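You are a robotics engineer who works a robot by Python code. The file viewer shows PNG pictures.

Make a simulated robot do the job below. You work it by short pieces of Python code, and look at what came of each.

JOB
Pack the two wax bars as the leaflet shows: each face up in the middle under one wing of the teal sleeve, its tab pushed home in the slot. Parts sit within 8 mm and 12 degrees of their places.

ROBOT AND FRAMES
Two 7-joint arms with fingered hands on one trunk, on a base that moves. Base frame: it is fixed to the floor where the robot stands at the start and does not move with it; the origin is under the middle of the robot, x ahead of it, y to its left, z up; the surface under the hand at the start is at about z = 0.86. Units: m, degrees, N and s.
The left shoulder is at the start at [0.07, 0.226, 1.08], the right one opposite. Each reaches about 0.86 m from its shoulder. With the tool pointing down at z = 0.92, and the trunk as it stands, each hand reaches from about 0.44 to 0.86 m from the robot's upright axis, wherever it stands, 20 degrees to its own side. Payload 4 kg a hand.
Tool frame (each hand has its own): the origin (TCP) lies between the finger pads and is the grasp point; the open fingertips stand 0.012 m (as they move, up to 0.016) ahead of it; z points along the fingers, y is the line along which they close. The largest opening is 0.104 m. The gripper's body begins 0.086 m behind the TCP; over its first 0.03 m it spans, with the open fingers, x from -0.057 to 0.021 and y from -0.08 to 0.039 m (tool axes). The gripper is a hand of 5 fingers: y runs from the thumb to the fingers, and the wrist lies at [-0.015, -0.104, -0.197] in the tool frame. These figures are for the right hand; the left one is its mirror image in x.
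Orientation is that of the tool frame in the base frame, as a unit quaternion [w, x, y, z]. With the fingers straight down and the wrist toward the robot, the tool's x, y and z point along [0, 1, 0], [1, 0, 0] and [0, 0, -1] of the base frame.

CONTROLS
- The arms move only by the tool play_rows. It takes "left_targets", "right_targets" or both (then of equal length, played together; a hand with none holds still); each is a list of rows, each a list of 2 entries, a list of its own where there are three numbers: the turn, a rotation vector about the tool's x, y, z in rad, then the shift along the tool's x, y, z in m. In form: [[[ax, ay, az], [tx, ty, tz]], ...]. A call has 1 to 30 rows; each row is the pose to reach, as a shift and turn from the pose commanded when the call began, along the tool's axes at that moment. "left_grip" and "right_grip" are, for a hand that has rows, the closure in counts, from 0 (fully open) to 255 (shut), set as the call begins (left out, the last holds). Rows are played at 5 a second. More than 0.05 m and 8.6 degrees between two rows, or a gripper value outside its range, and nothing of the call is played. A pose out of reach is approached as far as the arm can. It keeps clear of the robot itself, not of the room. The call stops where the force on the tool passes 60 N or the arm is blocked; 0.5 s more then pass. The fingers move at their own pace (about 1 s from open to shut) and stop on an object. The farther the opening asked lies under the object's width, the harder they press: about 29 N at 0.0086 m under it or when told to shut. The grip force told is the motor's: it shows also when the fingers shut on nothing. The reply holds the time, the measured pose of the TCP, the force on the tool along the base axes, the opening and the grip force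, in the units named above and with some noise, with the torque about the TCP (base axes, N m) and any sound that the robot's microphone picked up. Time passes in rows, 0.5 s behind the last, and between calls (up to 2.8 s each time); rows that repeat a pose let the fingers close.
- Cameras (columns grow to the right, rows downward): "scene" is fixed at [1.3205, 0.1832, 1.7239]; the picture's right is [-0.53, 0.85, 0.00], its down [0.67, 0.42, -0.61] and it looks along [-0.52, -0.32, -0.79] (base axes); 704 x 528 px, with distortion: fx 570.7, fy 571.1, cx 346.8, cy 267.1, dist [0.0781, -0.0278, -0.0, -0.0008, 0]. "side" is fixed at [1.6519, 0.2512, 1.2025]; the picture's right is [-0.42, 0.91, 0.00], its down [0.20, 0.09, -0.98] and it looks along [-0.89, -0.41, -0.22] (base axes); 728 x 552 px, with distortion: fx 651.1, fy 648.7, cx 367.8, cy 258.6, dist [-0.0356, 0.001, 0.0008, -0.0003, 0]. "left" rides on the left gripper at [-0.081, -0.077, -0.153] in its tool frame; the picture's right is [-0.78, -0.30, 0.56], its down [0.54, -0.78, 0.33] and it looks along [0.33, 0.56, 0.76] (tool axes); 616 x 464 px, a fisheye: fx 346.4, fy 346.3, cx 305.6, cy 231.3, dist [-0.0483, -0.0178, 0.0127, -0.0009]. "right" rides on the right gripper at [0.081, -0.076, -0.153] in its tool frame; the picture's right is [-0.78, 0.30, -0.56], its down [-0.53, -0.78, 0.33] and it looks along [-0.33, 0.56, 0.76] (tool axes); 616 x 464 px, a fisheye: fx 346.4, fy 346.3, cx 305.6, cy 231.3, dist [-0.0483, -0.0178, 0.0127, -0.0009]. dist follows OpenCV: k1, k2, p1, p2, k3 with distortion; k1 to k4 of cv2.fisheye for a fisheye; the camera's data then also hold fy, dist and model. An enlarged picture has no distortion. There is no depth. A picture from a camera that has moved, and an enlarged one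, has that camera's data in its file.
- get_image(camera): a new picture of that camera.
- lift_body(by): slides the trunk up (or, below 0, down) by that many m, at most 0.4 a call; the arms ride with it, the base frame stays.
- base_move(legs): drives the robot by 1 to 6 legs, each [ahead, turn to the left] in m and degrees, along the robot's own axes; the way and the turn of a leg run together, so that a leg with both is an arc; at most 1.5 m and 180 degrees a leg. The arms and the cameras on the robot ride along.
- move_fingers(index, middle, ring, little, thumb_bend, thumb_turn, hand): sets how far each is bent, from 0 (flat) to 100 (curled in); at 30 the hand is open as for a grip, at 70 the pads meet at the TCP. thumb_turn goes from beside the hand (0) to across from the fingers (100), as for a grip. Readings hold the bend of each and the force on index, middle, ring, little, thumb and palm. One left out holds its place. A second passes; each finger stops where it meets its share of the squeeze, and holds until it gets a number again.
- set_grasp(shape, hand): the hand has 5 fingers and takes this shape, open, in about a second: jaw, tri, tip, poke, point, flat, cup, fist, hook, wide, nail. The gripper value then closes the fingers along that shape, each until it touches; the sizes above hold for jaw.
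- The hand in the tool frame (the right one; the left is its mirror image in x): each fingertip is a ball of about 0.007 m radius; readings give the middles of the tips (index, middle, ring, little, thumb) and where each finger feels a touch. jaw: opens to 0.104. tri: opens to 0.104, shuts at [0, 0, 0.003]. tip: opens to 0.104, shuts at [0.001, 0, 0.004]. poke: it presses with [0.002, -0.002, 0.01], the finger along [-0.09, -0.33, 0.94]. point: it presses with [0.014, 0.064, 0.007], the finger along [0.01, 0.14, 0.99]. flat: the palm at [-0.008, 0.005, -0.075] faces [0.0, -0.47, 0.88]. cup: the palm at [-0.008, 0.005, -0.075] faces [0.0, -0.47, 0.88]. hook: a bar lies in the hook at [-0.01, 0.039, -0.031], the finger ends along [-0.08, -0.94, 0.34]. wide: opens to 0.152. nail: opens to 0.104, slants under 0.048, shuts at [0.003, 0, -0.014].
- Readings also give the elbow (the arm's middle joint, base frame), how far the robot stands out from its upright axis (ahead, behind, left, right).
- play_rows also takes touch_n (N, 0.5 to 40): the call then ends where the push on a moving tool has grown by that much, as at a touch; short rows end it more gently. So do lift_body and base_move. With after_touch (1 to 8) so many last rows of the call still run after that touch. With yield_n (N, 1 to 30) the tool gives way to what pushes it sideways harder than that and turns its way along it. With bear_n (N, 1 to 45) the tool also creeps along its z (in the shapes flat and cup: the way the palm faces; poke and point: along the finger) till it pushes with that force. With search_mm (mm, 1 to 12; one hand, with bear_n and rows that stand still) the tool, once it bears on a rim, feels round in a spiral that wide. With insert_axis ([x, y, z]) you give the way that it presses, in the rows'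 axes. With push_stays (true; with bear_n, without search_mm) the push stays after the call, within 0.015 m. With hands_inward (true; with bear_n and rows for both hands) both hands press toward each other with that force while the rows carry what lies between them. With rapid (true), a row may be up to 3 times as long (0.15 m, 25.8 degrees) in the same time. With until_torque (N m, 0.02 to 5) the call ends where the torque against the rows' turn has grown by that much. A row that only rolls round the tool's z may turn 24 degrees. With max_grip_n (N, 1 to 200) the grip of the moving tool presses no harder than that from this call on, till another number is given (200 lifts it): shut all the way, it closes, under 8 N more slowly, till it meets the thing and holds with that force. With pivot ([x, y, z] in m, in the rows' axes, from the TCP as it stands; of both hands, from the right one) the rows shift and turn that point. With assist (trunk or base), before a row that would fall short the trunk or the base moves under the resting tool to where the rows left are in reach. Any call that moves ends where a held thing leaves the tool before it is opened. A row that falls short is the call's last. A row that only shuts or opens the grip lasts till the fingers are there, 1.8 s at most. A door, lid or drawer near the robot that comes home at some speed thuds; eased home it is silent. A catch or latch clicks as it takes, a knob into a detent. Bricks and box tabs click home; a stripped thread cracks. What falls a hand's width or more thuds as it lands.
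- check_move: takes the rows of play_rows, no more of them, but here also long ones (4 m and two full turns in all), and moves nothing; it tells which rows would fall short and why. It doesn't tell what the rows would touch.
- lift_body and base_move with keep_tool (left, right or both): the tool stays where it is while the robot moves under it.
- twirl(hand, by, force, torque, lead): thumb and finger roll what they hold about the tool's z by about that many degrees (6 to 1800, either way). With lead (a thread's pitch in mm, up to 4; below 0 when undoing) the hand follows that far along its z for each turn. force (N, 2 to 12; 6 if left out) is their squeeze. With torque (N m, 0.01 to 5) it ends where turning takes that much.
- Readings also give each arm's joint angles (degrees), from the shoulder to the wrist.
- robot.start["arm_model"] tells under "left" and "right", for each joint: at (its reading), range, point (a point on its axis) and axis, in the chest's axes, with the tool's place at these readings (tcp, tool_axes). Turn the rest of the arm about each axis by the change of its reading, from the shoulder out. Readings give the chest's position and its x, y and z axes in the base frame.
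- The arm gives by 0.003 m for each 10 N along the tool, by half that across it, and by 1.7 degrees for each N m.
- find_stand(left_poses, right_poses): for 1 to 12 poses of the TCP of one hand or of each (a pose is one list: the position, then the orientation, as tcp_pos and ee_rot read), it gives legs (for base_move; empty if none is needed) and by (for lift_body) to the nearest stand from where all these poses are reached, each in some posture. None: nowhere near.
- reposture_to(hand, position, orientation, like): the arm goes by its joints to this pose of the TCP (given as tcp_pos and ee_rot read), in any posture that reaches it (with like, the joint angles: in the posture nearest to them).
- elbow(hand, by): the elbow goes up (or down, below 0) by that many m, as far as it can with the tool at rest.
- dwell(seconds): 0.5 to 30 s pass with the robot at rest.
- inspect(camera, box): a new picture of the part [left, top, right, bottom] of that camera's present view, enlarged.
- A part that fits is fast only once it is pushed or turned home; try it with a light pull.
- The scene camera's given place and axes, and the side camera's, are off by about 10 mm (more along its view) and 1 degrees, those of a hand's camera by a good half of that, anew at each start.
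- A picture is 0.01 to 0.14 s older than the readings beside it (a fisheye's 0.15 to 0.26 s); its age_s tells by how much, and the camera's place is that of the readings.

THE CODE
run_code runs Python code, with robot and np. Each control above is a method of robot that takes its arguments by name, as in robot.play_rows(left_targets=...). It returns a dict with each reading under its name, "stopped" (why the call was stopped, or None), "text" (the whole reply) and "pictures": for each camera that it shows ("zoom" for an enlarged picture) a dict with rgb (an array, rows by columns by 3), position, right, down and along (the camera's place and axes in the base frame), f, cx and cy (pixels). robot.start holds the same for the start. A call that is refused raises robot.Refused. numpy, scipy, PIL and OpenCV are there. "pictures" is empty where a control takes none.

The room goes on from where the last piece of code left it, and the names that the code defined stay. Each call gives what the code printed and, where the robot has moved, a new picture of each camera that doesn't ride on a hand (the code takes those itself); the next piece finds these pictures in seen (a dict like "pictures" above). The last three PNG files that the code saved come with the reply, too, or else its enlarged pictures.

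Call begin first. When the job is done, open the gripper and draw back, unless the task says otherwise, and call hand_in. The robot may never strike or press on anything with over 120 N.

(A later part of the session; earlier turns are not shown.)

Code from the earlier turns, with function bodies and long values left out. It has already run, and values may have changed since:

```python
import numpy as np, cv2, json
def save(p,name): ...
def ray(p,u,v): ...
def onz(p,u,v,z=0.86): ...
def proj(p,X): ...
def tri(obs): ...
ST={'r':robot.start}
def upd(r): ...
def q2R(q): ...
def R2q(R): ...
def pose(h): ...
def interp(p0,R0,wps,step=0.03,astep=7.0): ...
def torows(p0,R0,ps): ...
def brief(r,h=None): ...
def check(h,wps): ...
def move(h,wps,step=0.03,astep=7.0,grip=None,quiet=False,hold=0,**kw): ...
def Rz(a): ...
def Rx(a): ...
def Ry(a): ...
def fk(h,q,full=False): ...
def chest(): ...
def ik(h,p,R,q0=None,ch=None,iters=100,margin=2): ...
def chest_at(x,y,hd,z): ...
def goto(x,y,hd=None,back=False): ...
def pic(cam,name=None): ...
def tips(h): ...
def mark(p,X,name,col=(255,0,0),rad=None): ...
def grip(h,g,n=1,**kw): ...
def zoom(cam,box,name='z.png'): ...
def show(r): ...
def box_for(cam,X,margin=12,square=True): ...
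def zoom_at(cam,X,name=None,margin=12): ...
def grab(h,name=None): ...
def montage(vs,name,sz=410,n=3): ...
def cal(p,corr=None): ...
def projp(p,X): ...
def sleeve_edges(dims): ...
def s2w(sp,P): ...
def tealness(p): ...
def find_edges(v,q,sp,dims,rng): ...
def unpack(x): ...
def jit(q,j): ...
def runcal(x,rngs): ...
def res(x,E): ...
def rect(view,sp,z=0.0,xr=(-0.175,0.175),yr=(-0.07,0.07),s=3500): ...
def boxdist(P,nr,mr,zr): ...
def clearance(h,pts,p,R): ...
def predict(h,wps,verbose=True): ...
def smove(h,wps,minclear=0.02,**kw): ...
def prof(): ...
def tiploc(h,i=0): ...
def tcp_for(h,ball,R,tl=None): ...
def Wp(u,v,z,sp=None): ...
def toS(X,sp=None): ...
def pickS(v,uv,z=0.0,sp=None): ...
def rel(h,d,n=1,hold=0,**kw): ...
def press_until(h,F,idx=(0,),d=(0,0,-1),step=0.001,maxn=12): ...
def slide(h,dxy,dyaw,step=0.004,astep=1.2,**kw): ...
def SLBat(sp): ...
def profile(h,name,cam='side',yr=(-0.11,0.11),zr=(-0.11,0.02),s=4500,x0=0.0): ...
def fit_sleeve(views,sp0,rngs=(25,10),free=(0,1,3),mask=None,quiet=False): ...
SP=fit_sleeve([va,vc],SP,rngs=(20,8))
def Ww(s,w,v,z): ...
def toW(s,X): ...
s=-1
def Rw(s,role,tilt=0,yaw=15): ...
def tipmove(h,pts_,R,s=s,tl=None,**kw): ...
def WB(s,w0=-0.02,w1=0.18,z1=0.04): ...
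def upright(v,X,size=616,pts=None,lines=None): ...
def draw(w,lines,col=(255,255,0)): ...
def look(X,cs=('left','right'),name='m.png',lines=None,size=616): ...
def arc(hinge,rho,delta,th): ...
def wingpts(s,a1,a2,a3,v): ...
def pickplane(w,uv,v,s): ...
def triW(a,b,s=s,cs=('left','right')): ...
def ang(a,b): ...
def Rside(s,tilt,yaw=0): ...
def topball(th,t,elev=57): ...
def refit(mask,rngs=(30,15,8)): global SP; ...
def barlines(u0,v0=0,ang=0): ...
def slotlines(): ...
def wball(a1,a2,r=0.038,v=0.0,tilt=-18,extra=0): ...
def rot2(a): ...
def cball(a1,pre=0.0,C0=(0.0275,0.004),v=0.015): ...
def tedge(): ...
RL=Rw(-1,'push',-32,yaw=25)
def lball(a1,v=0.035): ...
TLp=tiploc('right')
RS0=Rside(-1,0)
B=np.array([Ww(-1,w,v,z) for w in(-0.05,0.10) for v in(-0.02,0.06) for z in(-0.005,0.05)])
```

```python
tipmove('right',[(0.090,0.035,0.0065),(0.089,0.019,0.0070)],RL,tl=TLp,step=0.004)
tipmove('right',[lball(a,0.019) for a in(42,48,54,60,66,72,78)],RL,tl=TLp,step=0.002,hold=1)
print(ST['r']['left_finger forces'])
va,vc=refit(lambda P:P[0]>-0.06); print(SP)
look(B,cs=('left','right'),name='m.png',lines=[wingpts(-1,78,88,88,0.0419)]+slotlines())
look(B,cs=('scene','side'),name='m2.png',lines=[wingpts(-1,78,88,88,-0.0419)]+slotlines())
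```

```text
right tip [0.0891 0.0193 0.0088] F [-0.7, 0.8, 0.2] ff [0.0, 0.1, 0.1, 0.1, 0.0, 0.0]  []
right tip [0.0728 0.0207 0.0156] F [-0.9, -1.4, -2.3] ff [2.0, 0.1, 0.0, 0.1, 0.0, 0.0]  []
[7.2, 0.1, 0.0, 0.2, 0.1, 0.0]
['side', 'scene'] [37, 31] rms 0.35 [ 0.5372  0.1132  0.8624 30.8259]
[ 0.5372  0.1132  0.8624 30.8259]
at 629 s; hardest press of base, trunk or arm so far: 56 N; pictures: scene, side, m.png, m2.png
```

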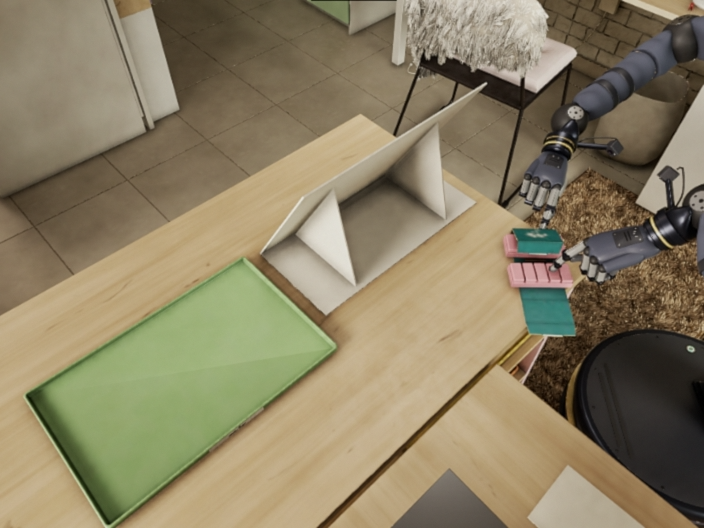

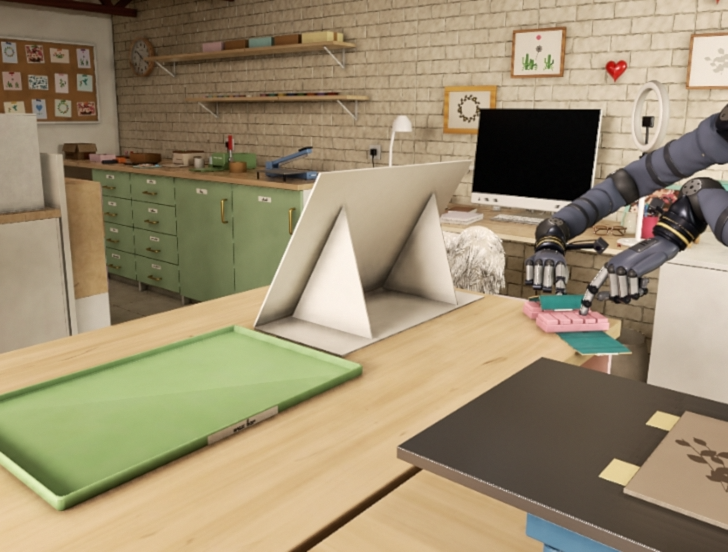

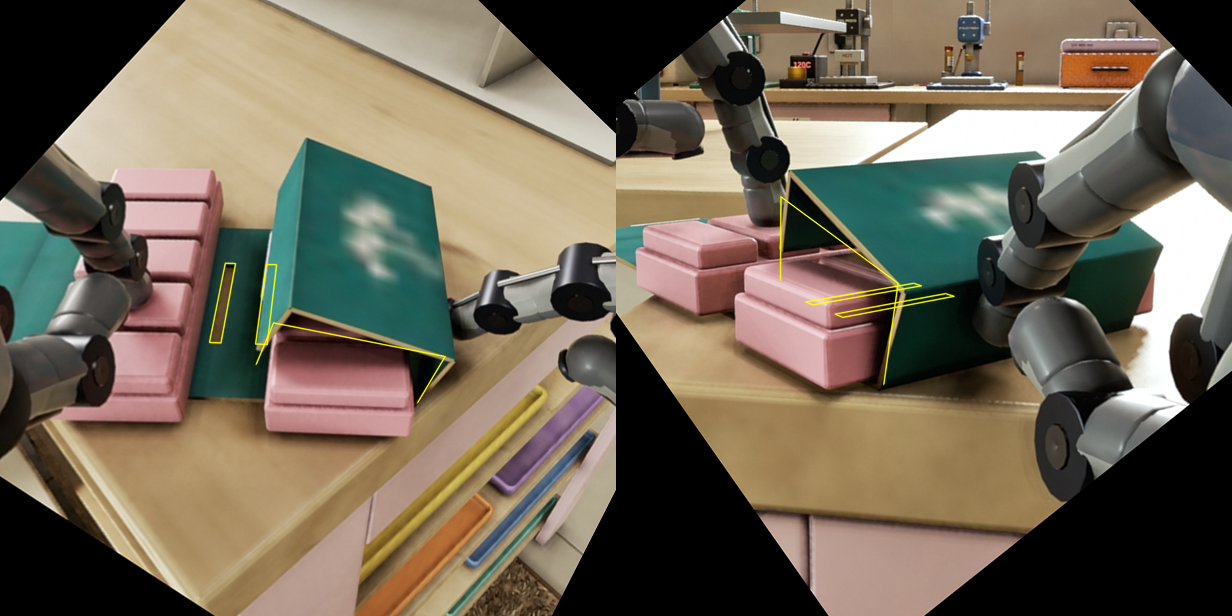

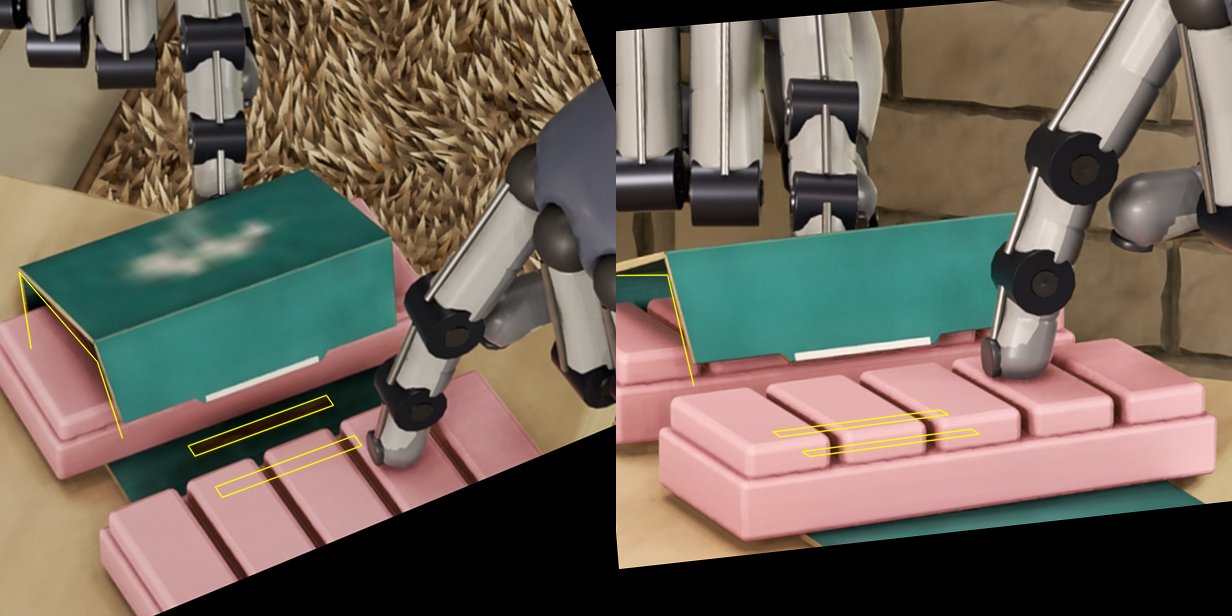

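```python
tipmove('right',[lball(a,0.019) for a in(82,88)],RL,step=0.0015,hold=1)
print(ST['r']['left_finger forces'])
B2=np.array([Ww(-1,w,v,z) for w in(-0.015,0.03) for v in(-0.045,0.045) for z in(-0.002,0.03)])
look(B,cs=('left','right'),name='m.png',lines=[wingpts(-1,86,88,88,0.0419)])
look(B2,cs=('scene','left'),name='m2.png')
```

```text
right tip [0.0697 0.0174 0.0233] F [-0.5, -0.6, 0.0] ff [1.3, 0.0, 0.1, 0.0, 0.1, 0.0]  []
[6.4, 0.1, 0.0, 0.0, 0.0, 0.0]
at 630 s; hardest press of base, trunk or arm so far: 56 N; pictures: scene, side, m.png, m2.png
```

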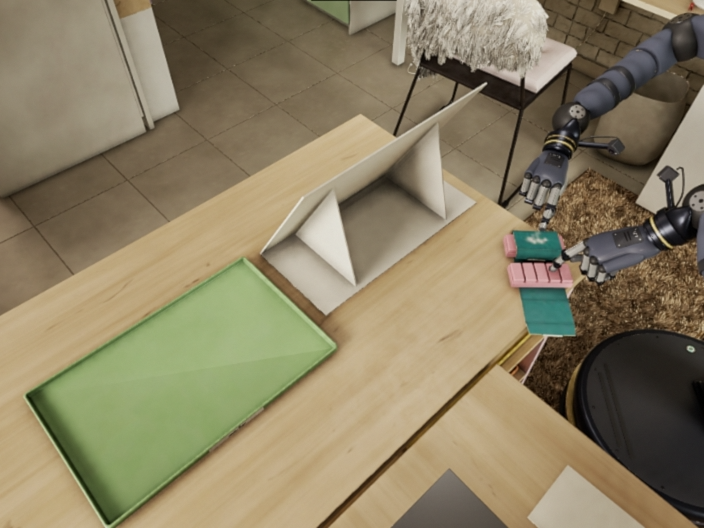

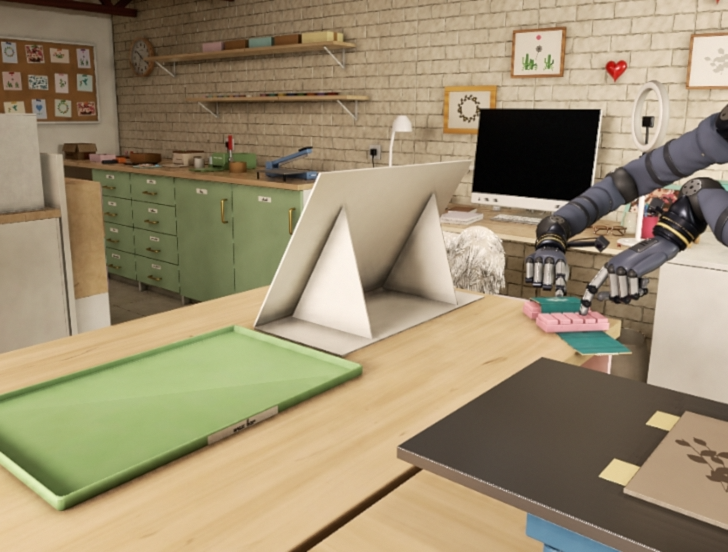

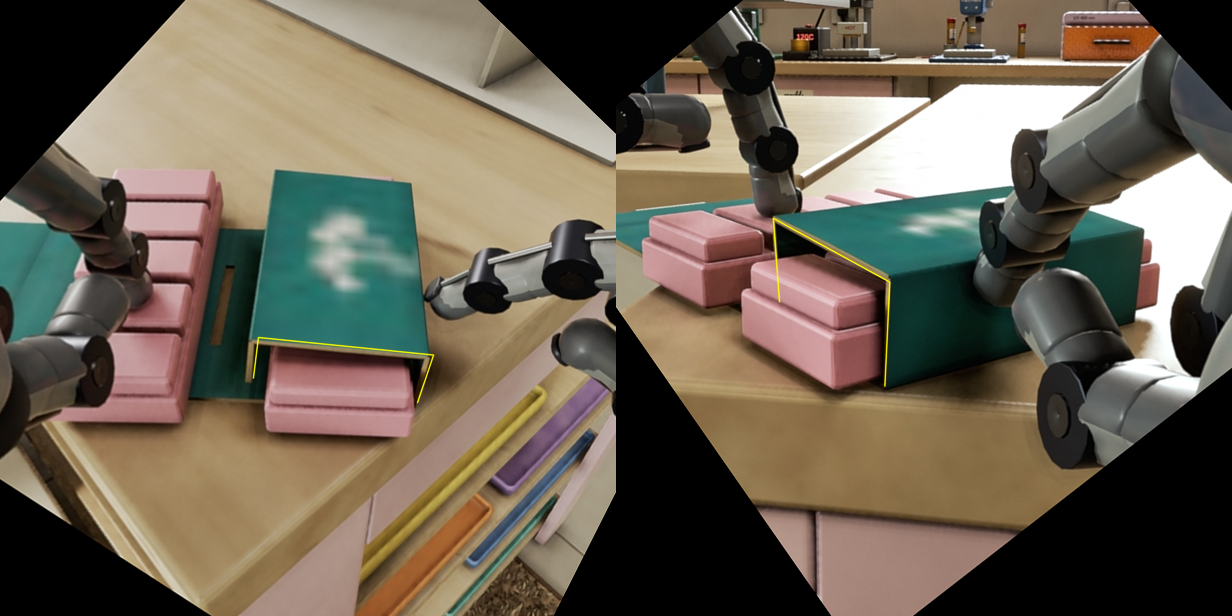

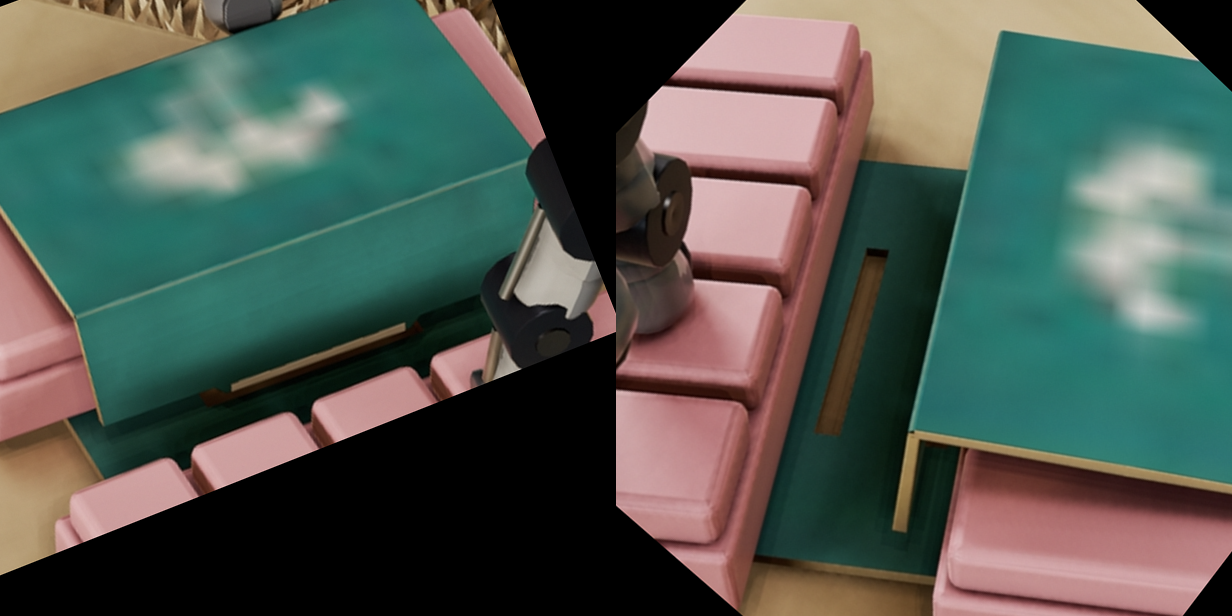

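```python
def relW(h,dw,dv,dz,s_=None,n=1,hold=0,**kw):
    s_=s if s_ is None else s_
    d=Ww(s_,dw,dv,dz)-Ww(s_,0,0,0); r=rel(h,d,n=n,hold=hold,**kw)
    print(h,'tip',toW(s_,tips(h)[0])[0].round(4),'ff',r[h+'_finger forces'],'F',r[h+'_contact_force'],r['stopped'] or '',{k:v for k,v in r.items() if 'sound' in k or 'hear' in k});return r
r=relW('right',-0.0018,0,-0.001,hold=1)
print(r['text'])
look(B2,cs=('scene','left'),name='m.png')
r=relW('right',-0.0015,0,0,hold=1)
look(B2,cs=('scene','left'),name='m2.png')
```

```text
right tip [0.0679 0.0167 0.0227] ff [1.4, 0.0, 0.0, 0.0, 0.0, 0.0] F [-1.1, -1.3, 0.3]  {}
time_s: 630.5
left_tcp_pos: [0.5345, 0.2065, 0.8852]
left_ee_rot: [0.01, 0.963, 0.27, 0.001]
left_contact_force: [0.6, -0.4, 6.8]
left_wrist_torque: [-0.43, -0.1, 0.03]
left_grip_width: 0.0001
left_grasp_force: 0.0
left_shape: point
left_bend: [29.0, 100.0, 100.0, 100.0, 100.0, 87.0]
left_finger forces: [6.9, 0.0, 0.0, 0.0, 0.0, 0.0]
left_fingertips: [[-0.0138, 0.0627, -0.0001], [0.0102, -0.0068, -0.0586], [0.0249, -0.0092, -0.0633], [0.0366, -0.0099, -0.0671], [-0.0176, 0.0302, -0.027]]
left_touch: [[-0.0149, 0.0655, 0.0057], -, -, -, -]
left_joint angles: [47.6, 25.9, -70.7, 122.6, 17.4, -100.9, 75.9]
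left_elbow: [0.7247, 0.4946, 0.9872]
right_tcp_pos: [0.4181, 0.0744, 0.8512]
right_ee_rot: [0.185, 0.644, 0.713, 0.207]
right_contact_force: [-1.1, -1.3, 0.3]
right_wrist_torque: [0.05, -0.04, -0.04]
right_grip_width: 0.0
right_grasp_force: 0.1
right_shape: point
right_bend: [27.0, 100.0, 100.0, 100.0, 99.0, 87.0]
right_finger forces: [1.4, 0.0, 0.0, 0.0, 0.0, 0.0]
right_fingertips: [[0.013, 0.0636, 0.0001], [-0.0096, -0.0073, -0.0579], [-0.0254, -0.0092, -0.0622], [-0.0371, -0.0102, -0.0672], [0.0171, 0.0309, -0.0271]]
right_touch: [[0.0176, 0.0703, 0.0048], -, -, -, -]
right_joint angles: [37.1, 55.2, -62.7, 98.4, 129.6, -25.6, -77.8]
right_elbow: [-0.0501, 0.1557, 1.0329]
right joints allow a turn about the tool's z of: [20.0, -160.0]
trunk travel left (down, up): [-0.685, 0.255]
robot x, y, heading: [0.267, 0.5754, -59.5]
stands out: [0.553, 0.27, 0.423, 0.562]
chest position: [0.2704, 0.5761, 1.2002]
chest axes: [[0.5058, -0.8626, -0.0004], [0.8626, 0.5058, -0.0011], [0.0011, 0.0002, 1.0]]
hardest press of base, trunk or arm so far: 56 N
stops so far: 1
right tip [0.0667 0.0173 0.0194] ff [1.3, 0.0, 0.0, 0.0, 0.0, 0.0] F [-1.1, -0.4, 0.0]  {}
at 631 s; hardest press of base, trunk or arm so far: 56 N; pictures: scene, side, m.png, m2.png
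```

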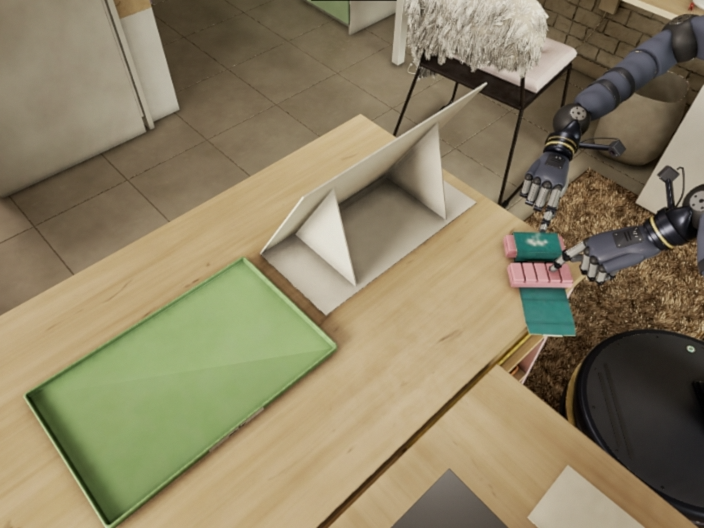

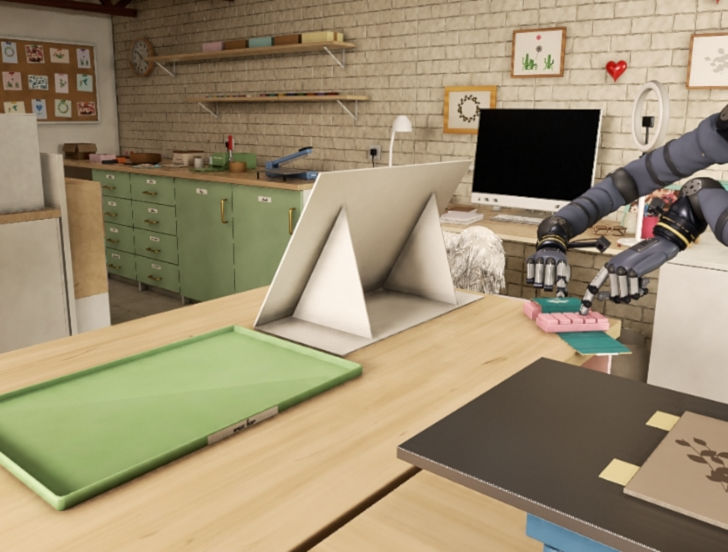

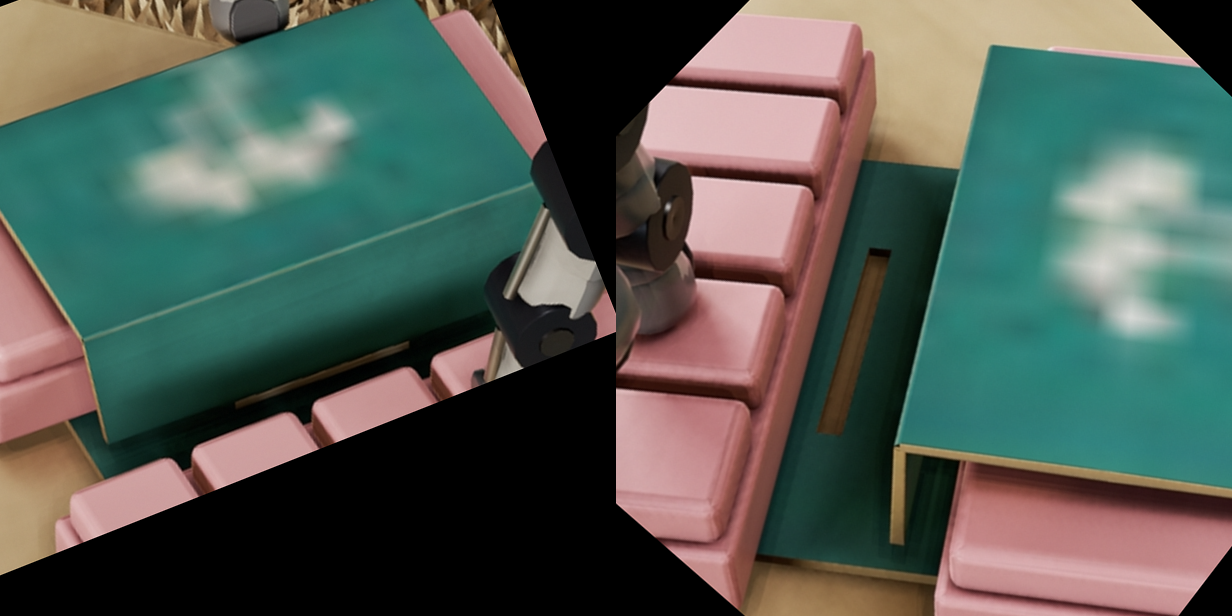

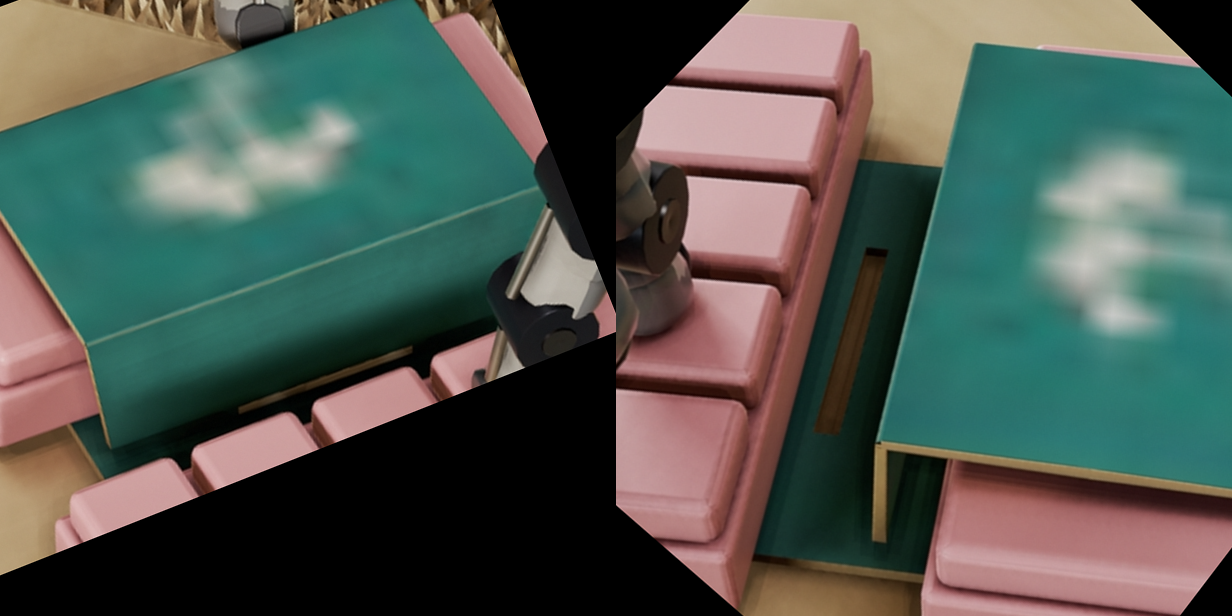

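```python
r=relW('right',0.0033,0,0.0005,n=2,hold=1)
va,vc=refit(lambda P:P[0]>-0.06); print(SP)
look(B2,cs=('scene','left'),name='m.png')
look(B,cs=('left','right'),name='m2.png',lines=[wingpts(-1,88,88,88,0.0419)]+slotlines()+barlines(-0.035))
```

```text
right tip [0.0712 0.0184 0.0209] ff [0.7, 0.1, 0.0, 0.0, 0.0, 0.1] F [0.0, -0.3, -0.2]  {}
['side', 'scene'] [37, 30] rms 0.37 [ 0.5372  0.1131  0.8624 30.8363]
[ 0.5372  0.1131  0.8624 30.8363]
at 632 s; hardest press of base, trunk or arm so far: 56 N; pictures: scene, side, m.png, m2.png
```

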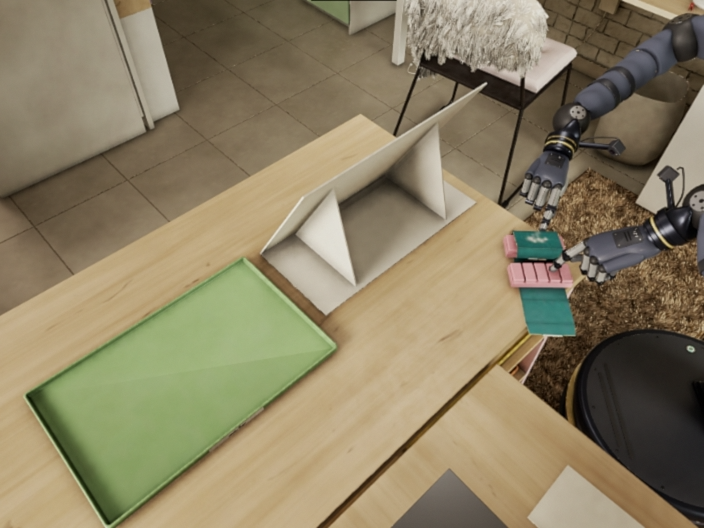

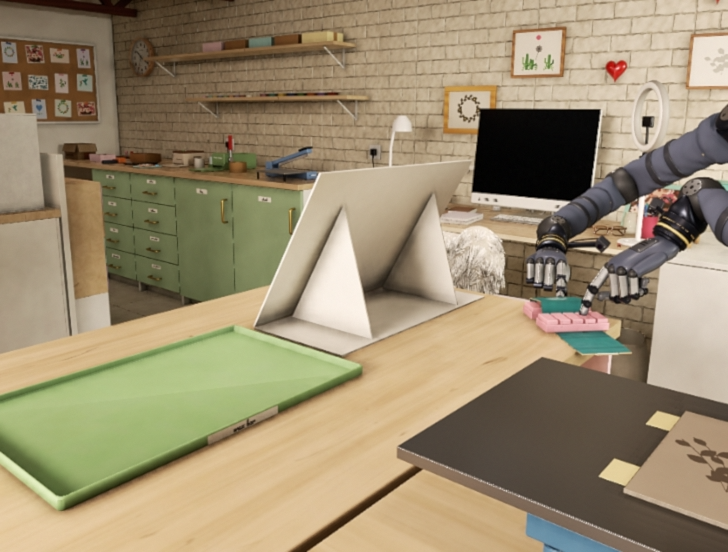

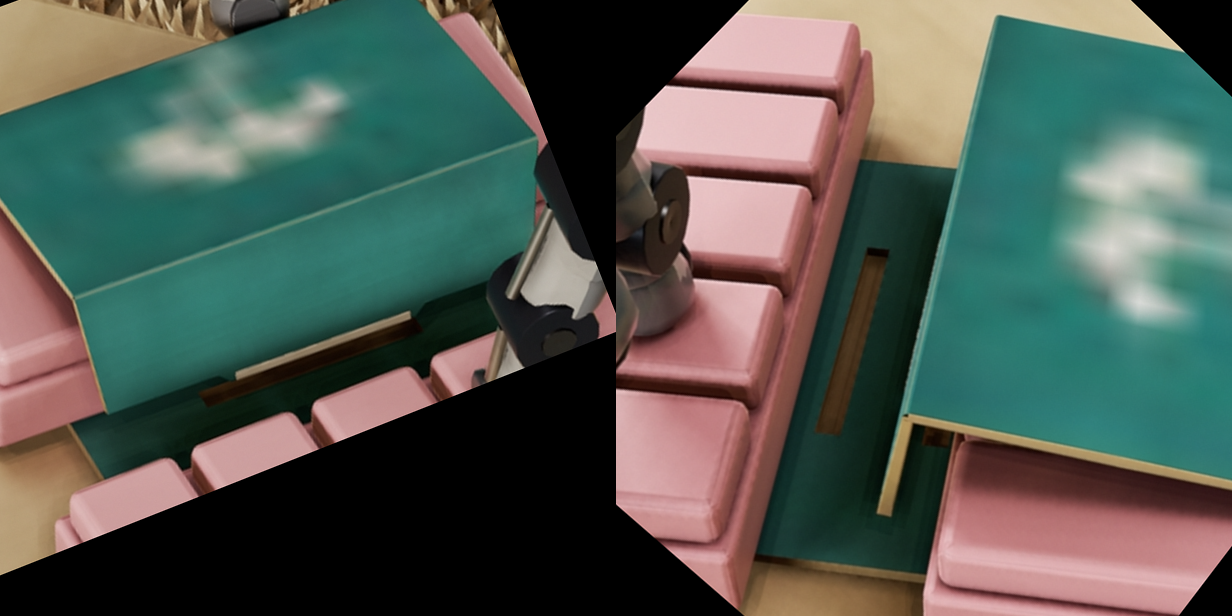

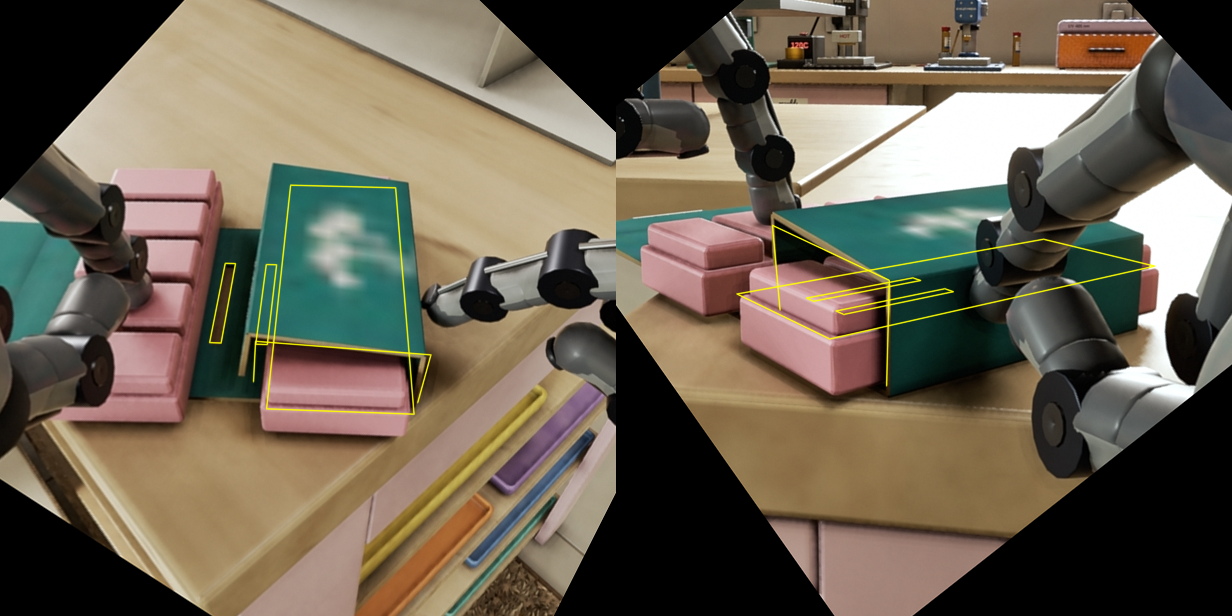

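```python
r=relW('right',0.0006,0,0,hold=1)
rel('left',(0,0,0.004),n=2); rel('left',(0,0,0.018),n=3)
tipmove('left',[(-0.032,0.015,0.047),(0.016,0.006,0.047),(0.016,0.006,0.0425)],RS0,step=0.008,hold=1)
va,vc=refit(lambda P:P[0]>-0.06); print(SP, ST['r']['right_finger forces'],toW(-1,tips('right')[0]))
look(B2,cs=('scene','left'),name='m.png')
look(B,cs=('left','right'),name='m2.png',lines=[wingpts(-1,87,84,88,0.0419)]+slotlines())
```

```text
right tip [0.0712 0.0184 0.0209] ff [0.7, 0.0, 0.0, 0.0, 0.1, 0.0] F [-0.6, -0.6, -0.8]  {}
left tip [0.0117 0.0065 0.043 ] F [2.7, 2.3, 2.3] ff [4.2, 0.0, 0.0, 0.0, 0.0, 0.0]  []
['side', 'scene'] [33, 23] rms 0.77 [ 0.5435  0.1101  0.8624 25.1055]
[ 0.5435  0.1101  0.8624 25.1055] [3.8, 0.0, 0.1, 0.0, 0.0, 0.0] [[0.0784 0.0155 0.019 ]]
at 637 s; hardest press of base, trunk or arm so far: 56 N; pictures: scene, side, m.png, m2.png
```

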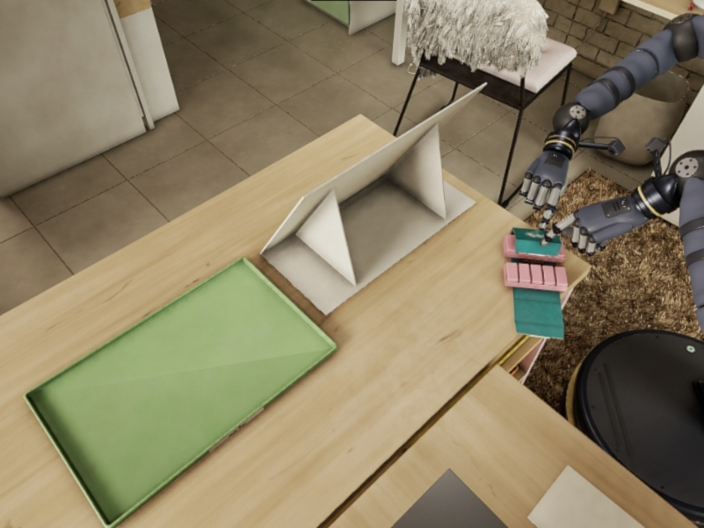

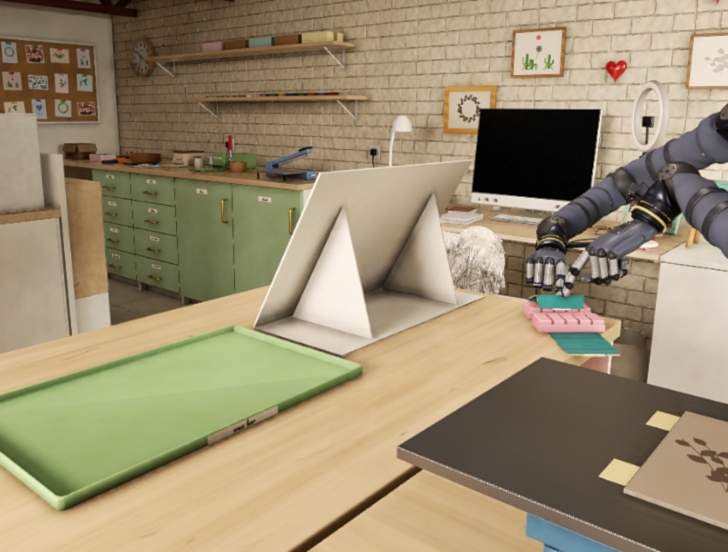

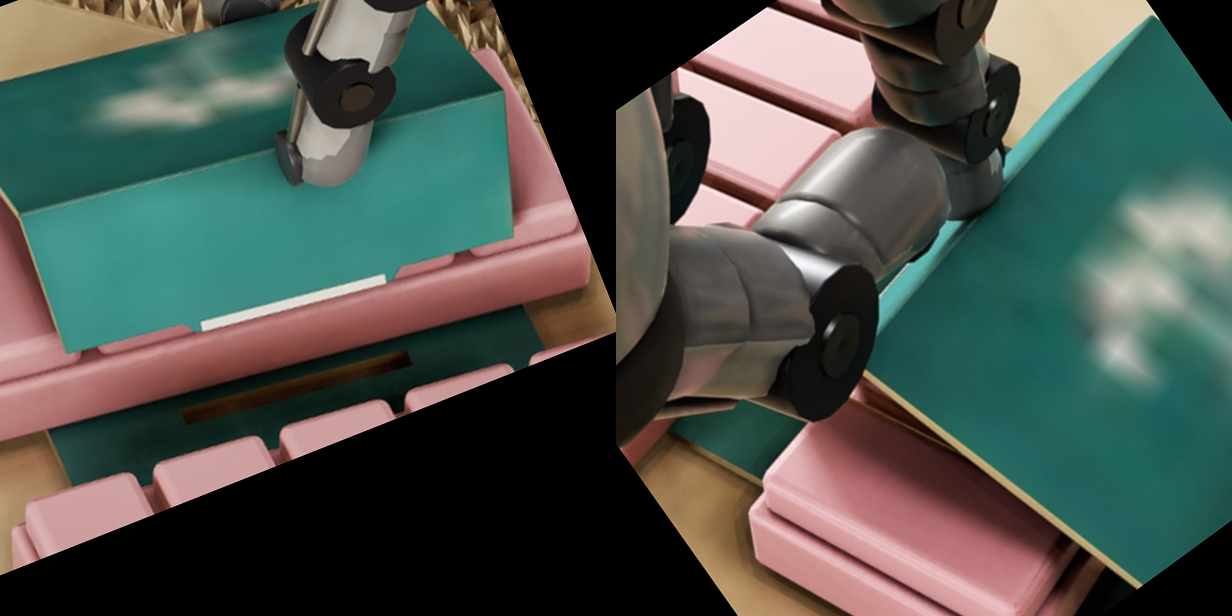

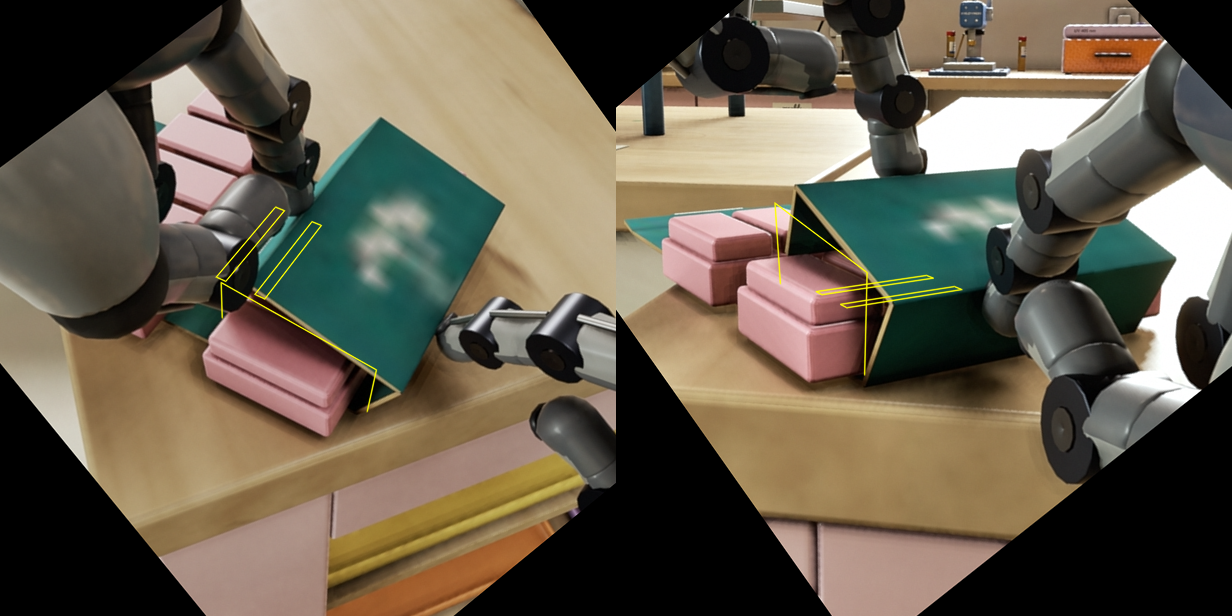

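```python
relW('left',-0.008,0,0.004,n=3); relW('left',-0.01,0,0.02,n=3)
relW('right',0.006,0,0,n=2); relW('right',0.03,0.01,0.03,n=4)
va,vc=refit(lambda P:P[0]>-0.06); print(SP)
look(B,cs=('left','right'),name='m2.png',lines=[wingpts(-1,68,85,88,0.0419)]+slotlines()+barlines(-0.035)+barlines(0.035))
look(WB(-1,-0.17,0.1,0.05),cs=('scene','side'),name='m.png',lines=[wingpts(-1,68,85,88,-0.0419)]+slotlines()+barlines(-0.035)+barlines(0.035))
```

```text
left tip [0.0145 0.0134 0.0475] ff [0.0, 0.0, 0.0, 0.1, 0.1, 0.1] F [0.5, -0.5, -0.1]  {}
left tip [0.0041 0.013  0.0643] ff [0.1, 0.0, 0.0, 0.0, 0.0, 0.1] F [0.1, 0.1, -0.1]  {}
right tip [0.0816 0.0155 0.019 ] ff [0.0, 0.1, 0.1, 0.0, 0.1, 0.0] F [-0.4, -0.7, 0.6]  {}
right tip [0.1114 0.0275 0.0516] ff [0.1, 0.1, 0.0, 0.1, 0.1, 0.1] F [-0.8, -0.4, 0.4]  {}
['side', 'scene'] [36, 32] rms 0.33 [ 0.5455  0.1115  0.8624 22.6418]
[ 0.5455  0.1115  0.8624 22.6418]
at 642 s; hardest press of base, trunk or arm so far: 56 N; pictures: scene, side, m2.png, m.png
```

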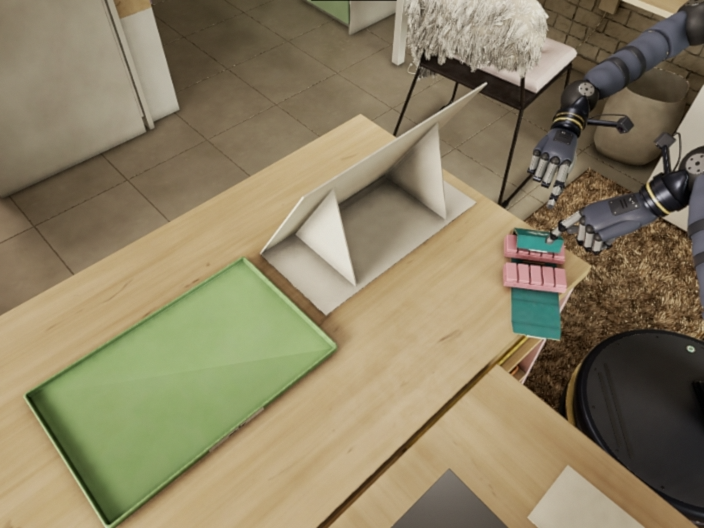

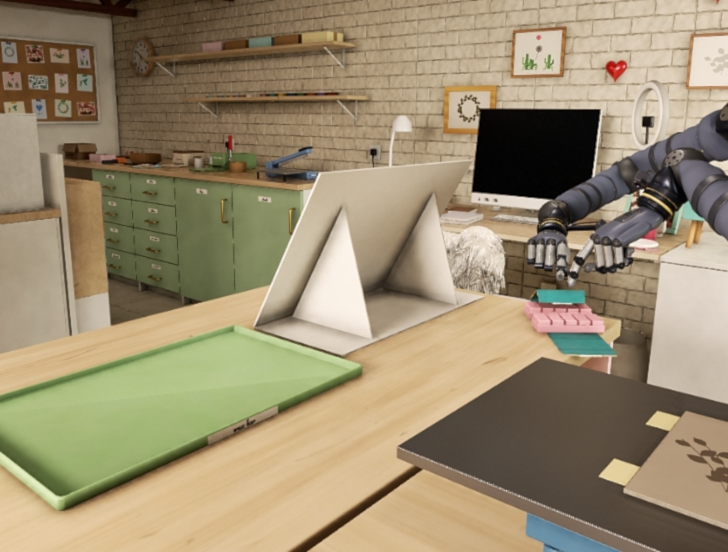

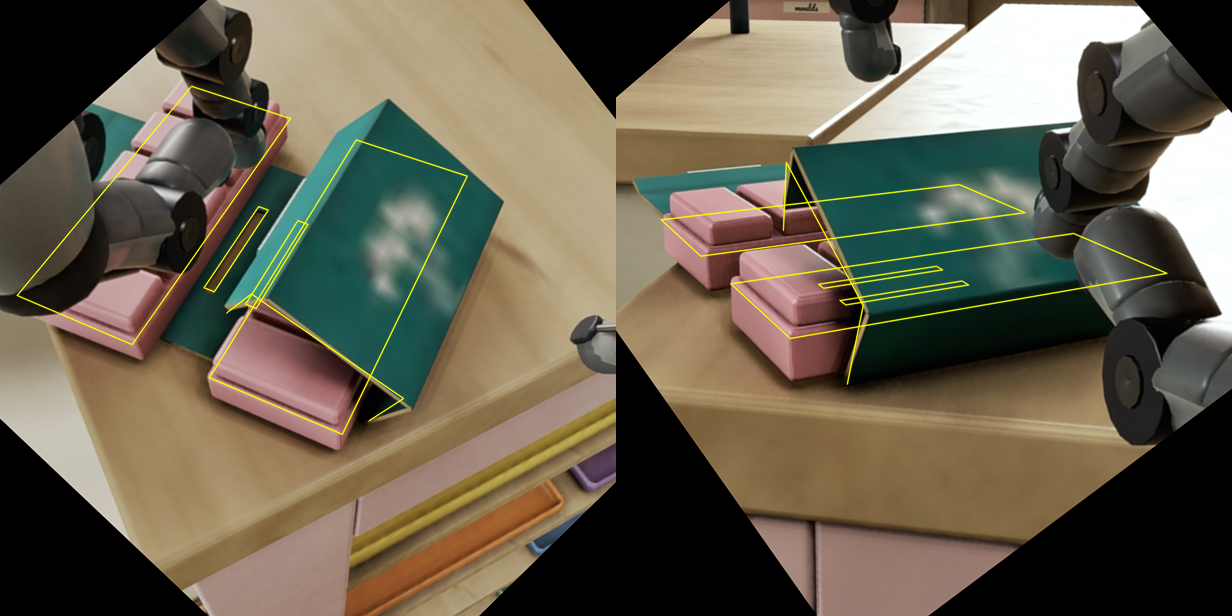

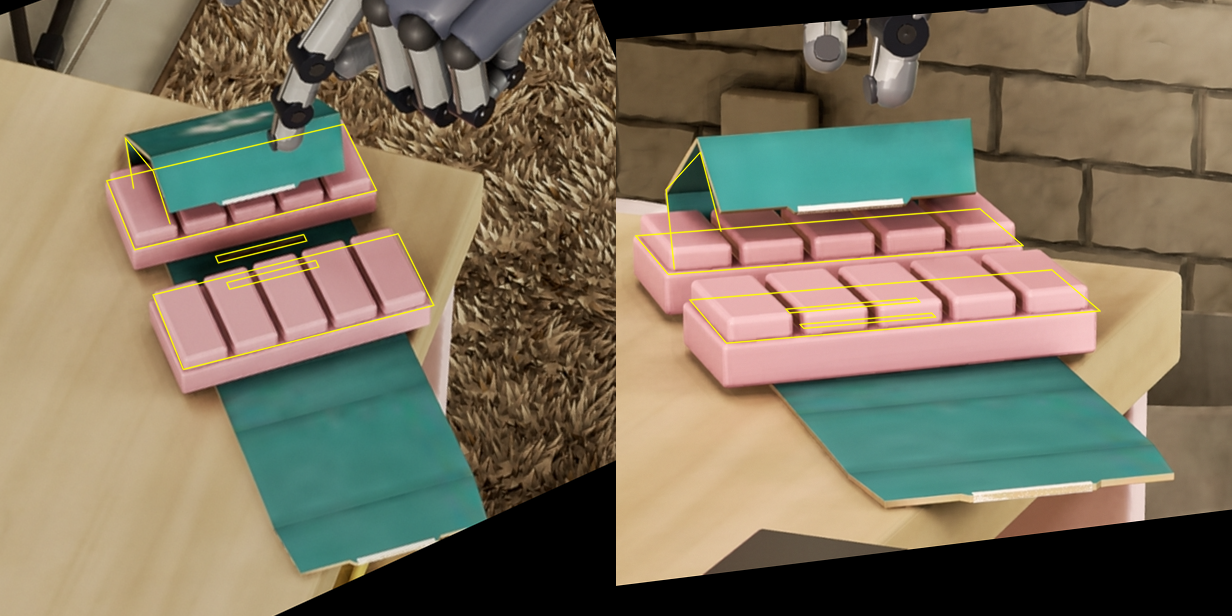

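```python
RS0=Rside(-1,0)
tipmove('left',[(-0.037,0.024,0.055),(-0.037,0.024,0.029)],RS0,step=0.01,astep=4,hold=1)
r=press_until('left',6.5)
print(toW(-1,tips('left')[0]).round(4))
relW('right',0.01,0,0.03,n=2)
r=upd(robot.set_grasp(shape='tip',hand='right'))
for g in(150,):
    r=grip('right',g,4); print(g,r['right_grip_width'],r['right_fingertips'],r['right_bend'])
va,vc=refit(lambda P:P[0]>-0.06); print(SP)
P,R=pose('right')
look(np.array([P+R@np.array([x,y,z]) for x in(-0.05,0.02) for y in(-0.06,0.06) for z in(-0.08,0.02)]),cs=('left','scene'),name='m.png')
```

```text
left tip [-0.0376  0.0234  0.0317] F [-0.1, 0.5, -0.3] ff [0.0, 0.0, 0.1, 0.0, 0.0, 0.0]  []
press 12 [0.5587, 0.2097, 0.885] [6.9, 0.0, 0.0, 0.0, 0.0, 0.1] [0.3, 0.6, 6.8] None
[[-0.0355  0.0224  0.024 ]]
right tip [0.1261 0.0204 0.0802] ff [0.0, 0.0, 0.0, 0.0, 0.0, 0.0] F [-1.2, 0.5, 0.6]  {}
150 0.0422 [[0.0002, 0.0284, 0.0038], [-0.0088, -0.0038, -0.0474], [-0.0253, -0.0074, -0.055], [-0.0376, -0.0075, -0.0622], [0.0006, -0.0297, 0.0032]] [54.0, 93.0, 95.0, 96.0, 54.0, 100.0]
['side', 'scene'] [36, 31] rms 0.33 [ 0.5456  0.1115  0.8624 22.5841]
[ 0.5456  0.1115  0.8624 22.5841]
at 656 s; hardest press of base, trunk or arm so far: 56 N; pictures: scene, side, m.png
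```

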